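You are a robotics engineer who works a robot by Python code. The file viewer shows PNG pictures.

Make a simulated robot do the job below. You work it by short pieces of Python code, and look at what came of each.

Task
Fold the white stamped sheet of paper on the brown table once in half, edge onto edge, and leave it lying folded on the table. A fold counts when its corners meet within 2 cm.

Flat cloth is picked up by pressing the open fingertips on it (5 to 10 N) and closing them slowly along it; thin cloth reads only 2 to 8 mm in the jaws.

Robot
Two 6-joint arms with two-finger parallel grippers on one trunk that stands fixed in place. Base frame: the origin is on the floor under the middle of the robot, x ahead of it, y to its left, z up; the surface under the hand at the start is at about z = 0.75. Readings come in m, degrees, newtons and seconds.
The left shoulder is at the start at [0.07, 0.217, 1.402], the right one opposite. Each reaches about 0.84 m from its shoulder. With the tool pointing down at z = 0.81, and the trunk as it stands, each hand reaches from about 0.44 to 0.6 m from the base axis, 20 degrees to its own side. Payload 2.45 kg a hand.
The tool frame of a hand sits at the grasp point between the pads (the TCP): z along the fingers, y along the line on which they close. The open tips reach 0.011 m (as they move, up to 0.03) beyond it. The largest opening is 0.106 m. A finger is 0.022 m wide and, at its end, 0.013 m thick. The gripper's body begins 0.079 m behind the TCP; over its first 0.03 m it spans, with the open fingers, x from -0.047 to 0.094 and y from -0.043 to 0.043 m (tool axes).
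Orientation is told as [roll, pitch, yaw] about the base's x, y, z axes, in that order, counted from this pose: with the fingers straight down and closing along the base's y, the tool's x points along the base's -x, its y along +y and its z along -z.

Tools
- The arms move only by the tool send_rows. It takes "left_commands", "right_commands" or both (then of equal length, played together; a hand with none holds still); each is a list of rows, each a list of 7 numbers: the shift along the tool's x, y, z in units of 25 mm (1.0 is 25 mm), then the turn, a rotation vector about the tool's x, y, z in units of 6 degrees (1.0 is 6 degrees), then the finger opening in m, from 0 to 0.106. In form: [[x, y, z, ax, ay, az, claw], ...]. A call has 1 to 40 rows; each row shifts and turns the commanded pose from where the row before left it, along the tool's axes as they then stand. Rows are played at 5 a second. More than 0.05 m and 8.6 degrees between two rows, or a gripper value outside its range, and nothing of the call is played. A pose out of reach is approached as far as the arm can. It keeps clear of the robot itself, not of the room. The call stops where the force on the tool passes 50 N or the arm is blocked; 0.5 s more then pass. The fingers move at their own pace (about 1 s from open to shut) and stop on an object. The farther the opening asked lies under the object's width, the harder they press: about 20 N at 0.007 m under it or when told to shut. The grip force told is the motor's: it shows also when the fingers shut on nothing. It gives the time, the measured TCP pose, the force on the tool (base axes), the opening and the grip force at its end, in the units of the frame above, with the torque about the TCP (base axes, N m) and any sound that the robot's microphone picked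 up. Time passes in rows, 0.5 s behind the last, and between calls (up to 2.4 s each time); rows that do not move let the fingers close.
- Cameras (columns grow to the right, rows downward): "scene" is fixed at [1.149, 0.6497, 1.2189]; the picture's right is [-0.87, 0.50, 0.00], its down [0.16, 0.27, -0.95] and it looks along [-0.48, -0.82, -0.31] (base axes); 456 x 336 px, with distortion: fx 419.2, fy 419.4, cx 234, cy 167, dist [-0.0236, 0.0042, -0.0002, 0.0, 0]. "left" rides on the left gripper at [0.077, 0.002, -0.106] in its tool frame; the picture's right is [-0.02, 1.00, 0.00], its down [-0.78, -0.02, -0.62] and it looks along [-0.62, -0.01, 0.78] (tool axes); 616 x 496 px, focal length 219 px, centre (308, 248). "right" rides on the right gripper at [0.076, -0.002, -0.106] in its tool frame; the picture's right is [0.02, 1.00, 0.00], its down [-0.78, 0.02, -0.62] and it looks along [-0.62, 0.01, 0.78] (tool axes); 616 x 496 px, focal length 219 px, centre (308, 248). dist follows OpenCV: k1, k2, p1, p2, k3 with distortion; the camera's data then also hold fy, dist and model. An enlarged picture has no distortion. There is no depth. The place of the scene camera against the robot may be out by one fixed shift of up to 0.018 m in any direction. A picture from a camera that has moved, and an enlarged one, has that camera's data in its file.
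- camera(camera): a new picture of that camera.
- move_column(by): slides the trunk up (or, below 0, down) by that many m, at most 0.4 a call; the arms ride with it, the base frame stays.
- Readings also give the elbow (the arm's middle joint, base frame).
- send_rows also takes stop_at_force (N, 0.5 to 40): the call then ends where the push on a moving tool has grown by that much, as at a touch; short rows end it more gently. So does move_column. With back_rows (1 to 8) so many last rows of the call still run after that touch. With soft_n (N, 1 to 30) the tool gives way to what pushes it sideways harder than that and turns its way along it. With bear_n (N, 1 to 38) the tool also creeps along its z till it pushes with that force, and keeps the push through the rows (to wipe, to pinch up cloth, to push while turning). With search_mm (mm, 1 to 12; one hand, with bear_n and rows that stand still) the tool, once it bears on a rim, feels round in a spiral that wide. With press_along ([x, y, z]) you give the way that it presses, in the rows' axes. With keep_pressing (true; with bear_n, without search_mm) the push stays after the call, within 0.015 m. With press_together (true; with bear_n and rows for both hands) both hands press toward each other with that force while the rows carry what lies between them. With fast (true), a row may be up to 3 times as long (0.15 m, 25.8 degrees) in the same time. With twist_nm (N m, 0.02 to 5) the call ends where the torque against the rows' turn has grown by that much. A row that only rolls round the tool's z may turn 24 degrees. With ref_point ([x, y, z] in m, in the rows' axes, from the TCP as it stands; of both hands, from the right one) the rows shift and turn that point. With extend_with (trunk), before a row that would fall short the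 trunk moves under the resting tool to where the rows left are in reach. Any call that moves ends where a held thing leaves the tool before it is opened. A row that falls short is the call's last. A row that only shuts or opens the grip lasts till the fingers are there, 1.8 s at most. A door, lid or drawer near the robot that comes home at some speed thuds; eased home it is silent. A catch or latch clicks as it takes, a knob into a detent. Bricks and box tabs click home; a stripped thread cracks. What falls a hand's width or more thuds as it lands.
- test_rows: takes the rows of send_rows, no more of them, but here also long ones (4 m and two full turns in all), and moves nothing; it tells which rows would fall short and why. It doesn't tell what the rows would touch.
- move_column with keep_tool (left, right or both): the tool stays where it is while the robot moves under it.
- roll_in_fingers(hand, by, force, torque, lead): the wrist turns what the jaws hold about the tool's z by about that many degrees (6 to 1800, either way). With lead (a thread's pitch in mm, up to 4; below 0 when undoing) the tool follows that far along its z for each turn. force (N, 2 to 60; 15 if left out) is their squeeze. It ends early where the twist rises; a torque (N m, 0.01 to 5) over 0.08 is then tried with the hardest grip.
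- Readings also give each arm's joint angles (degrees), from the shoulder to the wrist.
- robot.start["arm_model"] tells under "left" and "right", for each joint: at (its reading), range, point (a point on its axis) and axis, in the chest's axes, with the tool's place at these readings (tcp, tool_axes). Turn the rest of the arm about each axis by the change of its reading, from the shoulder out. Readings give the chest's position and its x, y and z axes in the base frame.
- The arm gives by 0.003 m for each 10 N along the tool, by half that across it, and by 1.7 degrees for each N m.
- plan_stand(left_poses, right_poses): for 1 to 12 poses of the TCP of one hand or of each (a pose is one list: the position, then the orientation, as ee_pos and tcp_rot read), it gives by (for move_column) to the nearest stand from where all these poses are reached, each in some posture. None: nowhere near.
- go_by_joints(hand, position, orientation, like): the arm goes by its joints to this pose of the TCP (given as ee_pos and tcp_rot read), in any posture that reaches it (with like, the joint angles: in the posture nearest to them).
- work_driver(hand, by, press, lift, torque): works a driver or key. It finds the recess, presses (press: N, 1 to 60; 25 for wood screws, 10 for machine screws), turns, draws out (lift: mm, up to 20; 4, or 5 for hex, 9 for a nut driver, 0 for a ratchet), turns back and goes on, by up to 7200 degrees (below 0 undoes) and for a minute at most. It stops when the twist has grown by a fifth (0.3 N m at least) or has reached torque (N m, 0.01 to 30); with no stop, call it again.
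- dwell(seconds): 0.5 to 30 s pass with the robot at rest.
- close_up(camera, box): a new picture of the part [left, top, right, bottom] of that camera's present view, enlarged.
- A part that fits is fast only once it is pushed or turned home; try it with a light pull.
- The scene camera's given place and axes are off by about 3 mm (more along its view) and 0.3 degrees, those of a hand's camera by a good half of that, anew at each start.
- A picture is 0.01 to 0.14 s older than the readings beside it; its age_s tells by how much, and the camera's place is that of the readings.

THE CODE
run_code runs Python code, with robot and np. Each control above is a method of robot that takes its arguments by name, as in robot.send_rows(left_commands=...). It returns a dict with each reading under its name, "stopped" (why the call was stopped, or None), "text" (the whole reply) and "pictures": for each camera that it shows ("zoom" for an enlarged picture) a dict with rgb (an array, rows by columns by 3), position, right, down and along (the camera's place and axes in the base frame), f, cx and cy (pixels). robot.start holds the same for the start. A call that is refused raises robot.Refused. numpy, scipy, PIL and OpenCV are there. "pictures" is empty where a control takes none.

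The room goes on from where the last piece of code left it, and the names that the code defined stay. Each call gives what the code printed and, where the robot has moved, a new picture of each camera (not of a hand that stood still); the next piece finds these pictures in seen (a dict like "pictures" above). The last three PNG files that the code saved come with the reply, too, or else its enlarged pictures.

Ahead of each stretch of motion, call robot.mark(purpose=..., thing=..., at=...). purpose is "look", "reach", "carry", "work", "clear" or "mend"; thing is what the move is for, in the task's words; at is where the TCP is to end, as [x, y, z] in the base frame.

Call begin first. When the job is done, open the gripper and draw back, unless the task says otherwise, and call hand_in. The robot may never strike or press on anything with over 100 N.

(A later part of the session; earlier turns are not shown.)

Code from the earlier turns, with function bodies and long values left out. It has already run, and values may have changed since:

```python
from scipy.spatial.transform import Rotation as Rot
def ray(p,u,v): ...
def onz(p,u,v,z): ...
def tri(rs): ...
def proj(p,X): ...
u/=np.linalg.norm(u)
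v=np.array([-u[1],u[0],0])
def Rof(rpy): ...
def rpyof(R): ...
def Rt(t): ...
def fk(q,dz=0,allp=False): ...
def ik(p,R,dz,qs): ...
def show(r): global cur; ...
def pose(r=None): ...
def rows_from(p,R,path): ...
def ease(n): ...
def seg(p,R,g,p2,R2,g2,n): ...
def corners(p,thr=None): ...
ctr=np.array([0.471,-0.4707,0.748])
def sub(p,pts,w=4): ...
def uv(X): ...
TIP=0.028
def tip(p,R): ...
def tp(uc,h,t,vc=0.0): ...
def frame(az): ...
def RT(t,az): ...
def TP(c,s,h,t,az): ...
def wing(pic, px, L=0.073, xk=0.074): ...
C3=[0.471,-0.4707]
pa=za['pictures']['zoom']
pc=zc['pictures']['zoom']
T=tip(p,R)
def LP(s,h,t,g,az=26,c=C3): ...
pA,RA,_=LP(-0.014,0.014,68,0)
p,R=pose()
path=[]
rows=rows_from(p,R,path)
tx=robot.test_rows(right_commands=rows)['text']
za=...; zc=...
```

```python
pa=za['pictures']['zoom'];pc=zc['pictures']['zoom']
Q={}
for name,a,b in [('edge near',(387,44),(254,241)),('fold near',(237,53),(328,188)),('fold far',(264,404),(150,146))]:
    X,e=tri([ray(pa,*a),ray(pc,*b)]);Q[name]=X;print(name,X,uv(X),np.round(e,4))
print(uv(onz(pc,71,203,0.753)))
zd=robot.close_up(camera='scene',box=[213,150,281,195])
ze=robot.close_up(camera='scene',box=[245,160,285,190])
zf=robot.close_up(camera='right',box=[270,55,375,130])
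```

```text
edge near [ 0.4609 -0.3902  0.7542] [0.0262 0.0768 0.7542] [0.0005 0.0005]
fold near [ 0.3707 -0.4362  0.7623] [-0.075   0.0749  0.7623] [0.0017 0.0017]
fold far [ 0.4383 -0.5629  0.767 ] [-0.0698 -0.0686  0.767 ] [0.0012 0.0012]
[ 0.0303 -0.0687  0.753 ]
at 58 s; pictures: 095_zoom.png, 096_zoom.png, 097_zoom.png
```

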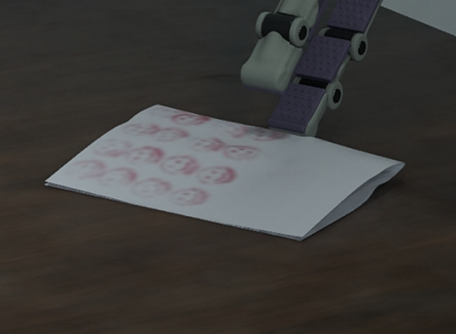

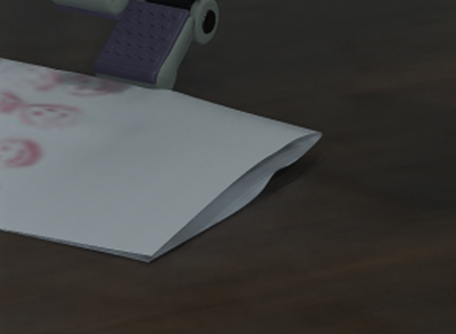

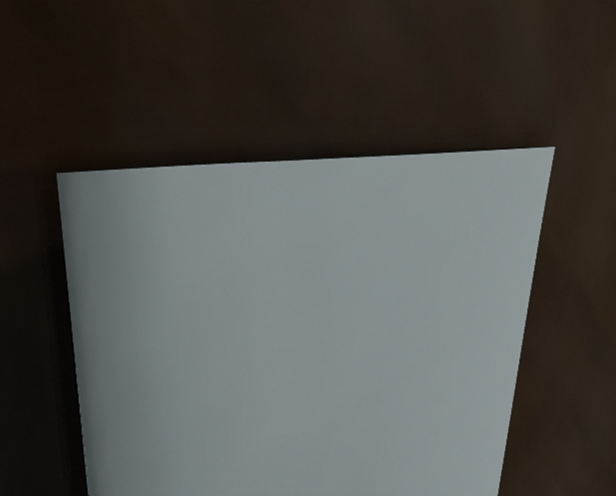

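```python
p,R=pose()
R2=RT(0,118);g2=0.098
p2=ctr-0.067*u+0.003*v;p2[2]=0.795
w=Rot.from_matrix(R.T@R2).as_rotvec();print(np.degrees(np.linalg.norm(w)))
path=[];n=16
for s in ease(n):
    RR=R@Rot.from_rotvec(w*s).as_matrix()
    X=p+(p2-p)*s+np.array([0,0,0.028*np.sin(np.pi*min(1,s**0.7))])
    g=0.03+(g2-0.03)*s**2
    path.append((X,RR,g))
    ext=np.interp(g,[0,0.044,0.065,0.106],[0.029,0.028,0.025,0.011])
    print(round(min((X+RR@[sx*0.011,sy*(g/2+dy),ext])[2] for sx in(-1,1) for sy in (-1,1) for dy in (0,0.013))-0.751,4),end=' ')
rows=rows_from(p,R,path)
tx=robot.test_rows(right_commands=rows)['text'];print(tx)
if 'every row' in tx:
    robot.mark(purpose='reach',thing='crease of the white stamped sheet of paper',at=[float(x) for x in p2])
    r=show(robot.send_rows(right_commands=rows))
    zc=robot.close_up(camera='scene',box=[205,135,300,200])
    za=robot.close_up(camera='right',box=[160,130,460,300])
```

```text
102.00595622934924
0.0114 0.0171 0.0218 0.0254 0.0277 0.0287 0.0285 0.0278 0.0268 0.0257 0.0248 0.0255 0.0265 0.0277 0.029 0.0303 every row is in reach
t 61.4 stop None pos [0.4106, -0.4972, 0.7946] rot [0.3, 0.0, 28.0] F [0.7, -0.3, -0.6] T [0.02, -0.04, -0.03] open 0.0985 grip 0.0 q [0.3, 44.6, 0.0, 76.9, 45.5, -81.0, -37.4]
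at 61 s; pictures: scene, right, 100_zoom.png, 101_zoom.png
```

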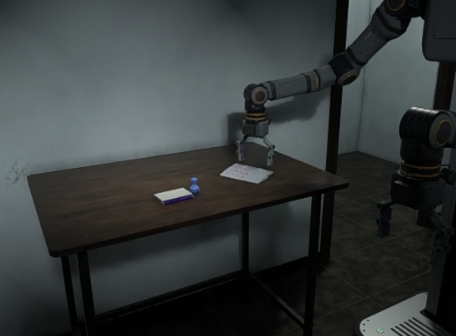

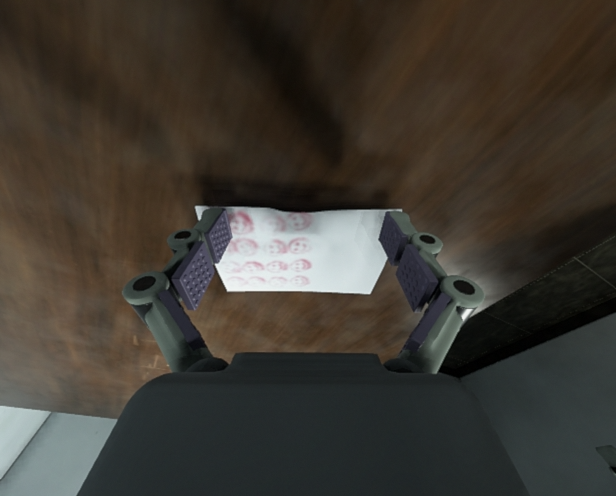

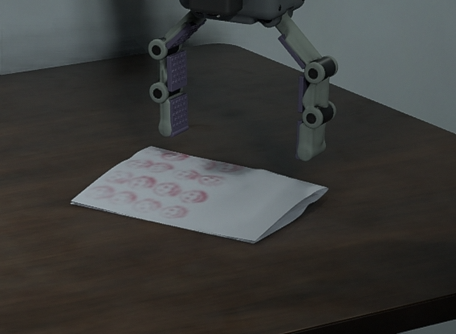

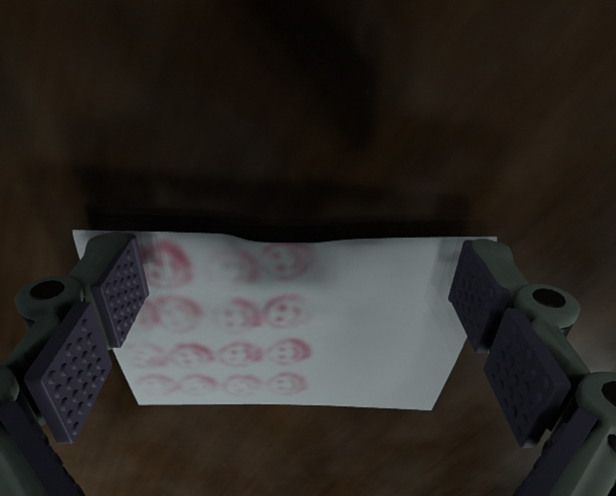

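```python
pa2=za['pictures']['zoom']
for name,a,b,c in [('edge near',(432,410),(254,241),(387,44)),('fold near',(497,236),(328,188),(237,53)),('fold far',(73,230),(150,146),(264,404))]:
    X,e=tri([ray(pa2,*a),ray(pc,*b),ray(pa,*c)]);print(name,uv(X),np.round(e,4),uv(tri([ray(pa2,*a),ray(pa,*c)])[0]))
print(uv(tri([ray(pa2,138,405),ray(pc,71,203)])[0]),uv(onz(pa2,138,405,0.752)))
print(uv(pose()[0]))
```

```text
edge near [0.0281 0.0754 0.754 ] [0.0035 0.0026 0.0011] [0.0381 0.0761 0.7476]
fold near [-0.073   0.0733  0.7613] [0.004  0.004  0.0001] [-0.0679  0.0729  0.7556]
fold far [-0.0697 -0.0704  0.7672] [0.0027 0.0011 0.0025] [-0.0642 -0.0771  0.7599]
[ 0.0307 -0.0706  0.7545] [ 0.0361 -0.0743  0.752 ]
[-0.0659  0.0026  0.7946]
at 61 s; pictures: none, as the robot has not moved
```

```python
p,R=pose()
R2=RT(0,118)
t1=ctr-0.064*u+0.000*v
path=[(np.r_[(p+(t1-p)*min(1,k/2))[:2],z],R2,0.098) for k,z in enumerate((0.787,0.779,0.773,0.769,0.766,0.763,0.760),1)]
robot.mark(purpose='work',thing='crease of the white stamped sheet of paper',at=[float(t1[0]),float(t1[1]),0.766])
r=show(robot.send_rows(right_commands=rows_from(p,R,path),stop_at_force=6))
if r['stopped']:
    r=show(robot.send_rows(right_commands=[[0,0,0,0,0,0,0.098]]*5,bear_n=15))
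zc=robot.close_up(camera='scene',box=[205,135,300,200])
za=robot.close_up(camera='right',box=[160,150,460,330])
```

```text
t 63.8 stop stopped in row 7 (right hand): the force on the tool changed by as much as was asked; the commanded pose now lies on the row's line, as far along as the tool got pos [0.4123, -0.4992, 0.7659] rot [-0.1, -0.4, 28.0] F [-0.8, 0.0, 1.8] T [-0.02, 0.01, -0.01] open 0.0985 grip 0.0 q [2.5, 40.8, 0.0, 71.0, 42.1, -77.8, -40.6]
t 65.3 stop None pos [0.4125, -0.4991, 0.764] rot [0.1, -0.1, 28.0] F [-0.9, 0.7, 12.1] T [0.17, 0.02, -0.02] open 0.1012 grip 6.9 q [3.4, 40.3, 0.0, 69.5, 41.5, -77.8, -41.6]
at 65 s; pictures: scene, right, 105_zoom.png, 106_zoom.png
```

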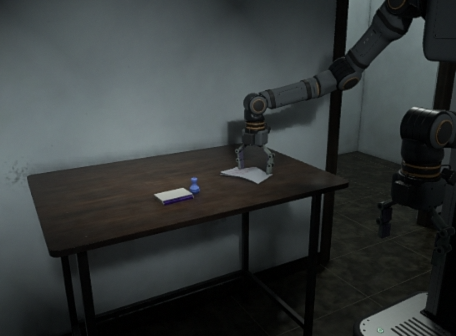

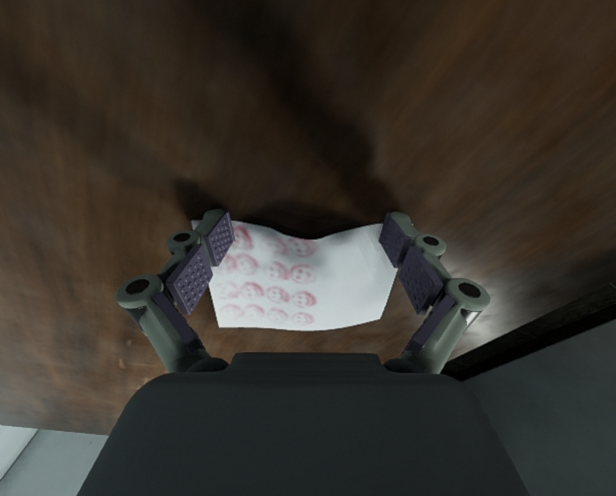

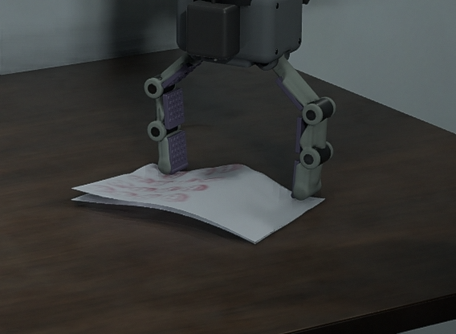

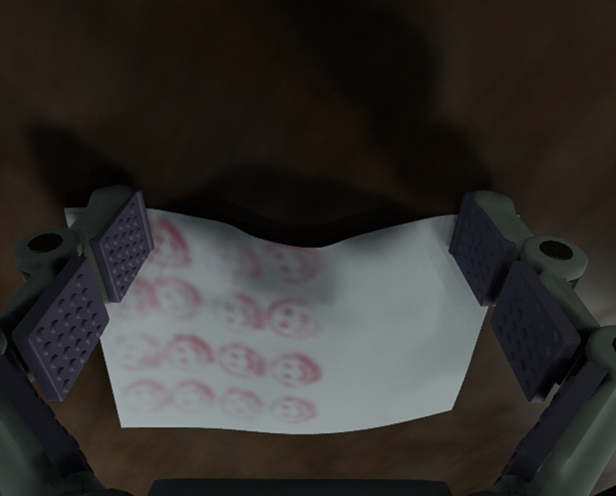

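```python
p,R=pose()
p2=p+[0,0,0.05]
robot.mark(purpose='clear',thing='white stamped sheet of paper',at=[float(x) for x in p2])
r=show(robot.send_rows(right_commands=rows_from(p,R,seg(p,R,0.098,p2,R,0.098,5))))
zc=robot.close_up(camera='scene',box=[210,145,290,200])
za=robot.close_up(camera='right',box=[180,150,440,300])
```

```text
t 66.6 stop stopped in row 5 (right hand): the held thing left the tool; the commanded pose is now the measured one pos [0.4154, -0.4996, 0.7856] rot [0.1, 0.0, 28.0] F [0.1, 0.1, -0.1] T [-0.01, 0.01, -0.01] open 0.0972 grip 0.0 q [2.0, 43.0, 0.0, 74.2, 43.8, -80.4, -38.9]
at 67 s; pictures: scene, right, 109_zoom.png, 110_zoom.png
```

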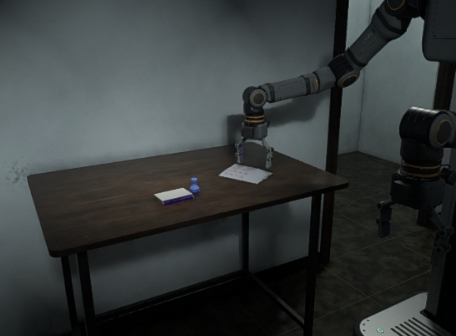

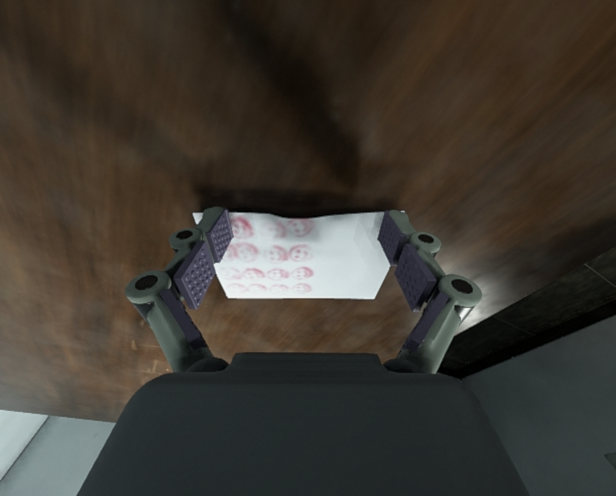

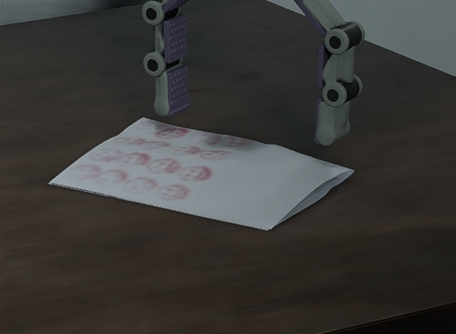

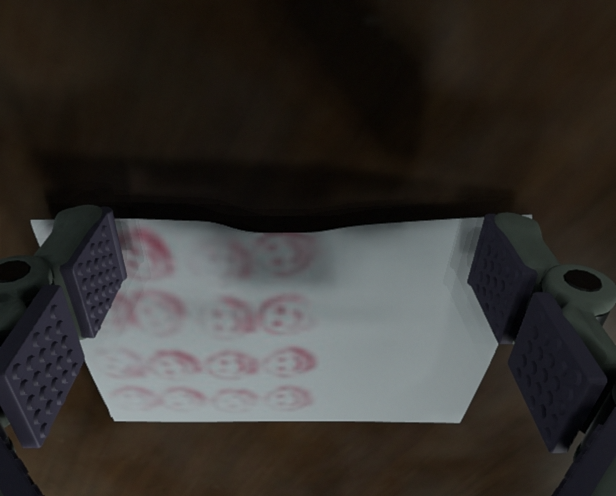

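```python
pa3=za['pictures']['zoom'];pc3=zc['pictures']['zoom']
for name,a,b in [('edge near',(460,422),(271,230)),('edge far',(114,421),(49,184)),('fold near',(532,215),(354,171)),('fold far',(31,219),(143,117))]:
    X,e=tri([ray(pa3,*a),ray(pc3,*b)]);print(name,uv(X),np.round(e,4))
# crease points: intersect the hand camera's rays with the scene's outline of the crease
zd=robot.close_up(camera='scene',box=[214,152,278,195]);pd=zd['pictures']['zoom']
for px in [(150,219),(210,222),(250,232),(290,233),(330,228),(400,221)]:
    print(px,[(z,proj(pd,onz(pa3,*px,z)).round(0)) for z in (0.755,0.765,0.775)])
ze=robot.close_up(camera='scene',box=[240,160,280,190])
zf=robot.close_up(camera='scene',box=[212,157,252,187])
```

```text
edge near [0.0294 0.0743 0.7529] [0.0032 0.0032]
edge far [ 0.0356 -0.071   0.7537] [0.0015 0.0015]
fold near [-0.0704  0.0708  0.7572] [0.0037 0.0037]
fold far [-0.0661 -0.0727  0.7673] [0.0012 0.0012]
(150, 219) [(0.755, array([188., 132.])), (0.765, array([200., 111.])), (0.775, array([211.,  89.]))]
(210, 222) [(0.755, array([219., 139.])), (0.765, array([228., 117.])), (0.775, array([238.,  95.]))]
(250, 232) [(0.755, array([236., 145.])), (0.765, array([245., 122.])), (0.775, array([253.,  99.]))]
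(290, 233) [(0.755, array([258., 149.])), (0.765, array([265., 126.])), (0.775, array([271., 103.]))]
(330, 228) [(0.755, array([282., 152.])), (0.765, array([287., 129.])), (0.775, array([292., 106.]))]
(400, 221) [(0.755, array([323., 158.])), (0.765, array([325., 134.])), (0.775, array([327., 110.]))]
at 67 s; pictures: 112_zoom.png, 113_zoom.png, 114_zoom.png
```

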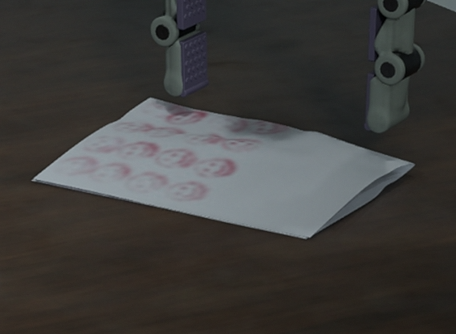

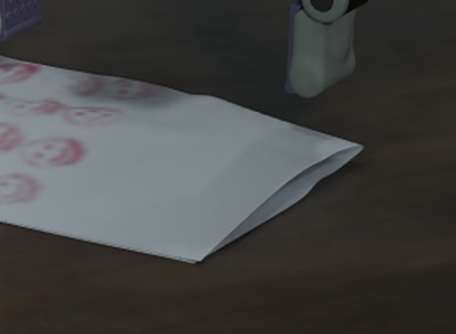

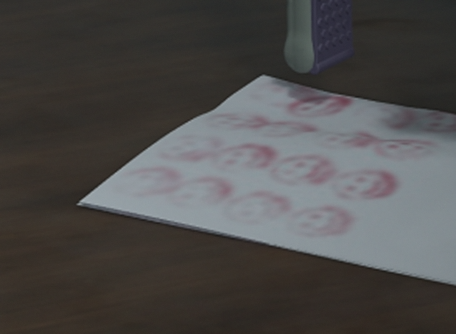

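```python
p,R=pose()
p2=p+[0,0,0.135]
rows=rows_from(p,R,seg(p,R,0.098,p2,R,0.106,8))
for k,row in enumerate(rows): row[6]=0.106
tx=robot.test_rows(right_commands=rows)['text'];print(tx)
if 'every row' in tx:
    robot.mark(purpose='clear',thing='white stamped sheet of paper',at=[float(x) for x in p2])
    r=show(robot.send_rows(right_commands=rows))
    zc=robot.close_up(camera='scene',box=[145,145,290,215])
    zd=robot.close_up(camera='scene',box=[214,152,278,195])
    za=robot.close_up(camera='right',box=[225,125,390,260])
```

```text
every row is in reach
t 68.7 stop None pos [0.4155, -0.4996, 0.9213] rot [0.0, 0.1, 28.2] F [0.5, 1.2, 0.3] T [-0.04, 0.02, 0.02] open 0.1058 grip 0.1 q [-4.3, 65.2, 0.0, 93.1, 64.9, -86.9, -25.3]
at 69 s; pictures: scene, right, 117_zoom.png, 118_zoom.png, 119_zoom.png
```

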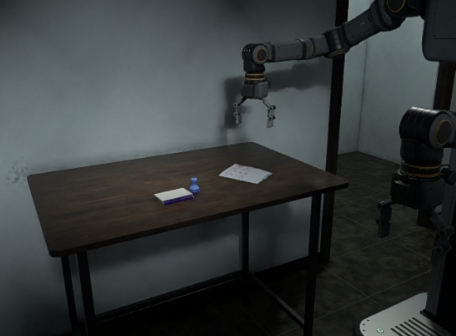

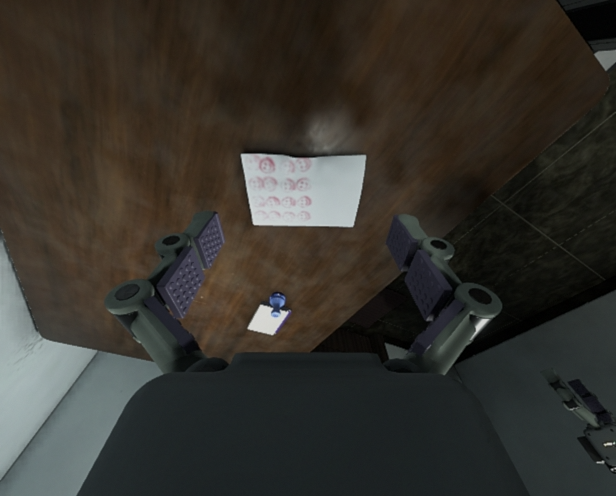

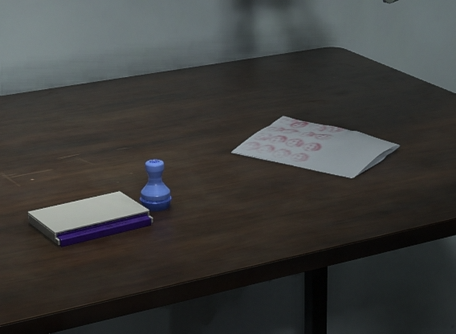

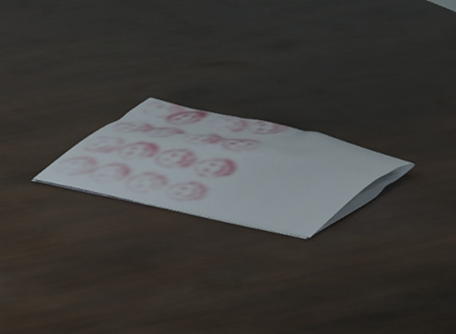

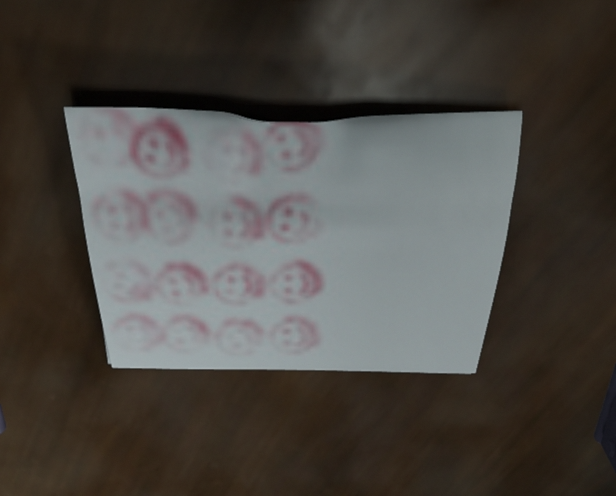

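Request:
hand_in()

```text
Handed in.
```

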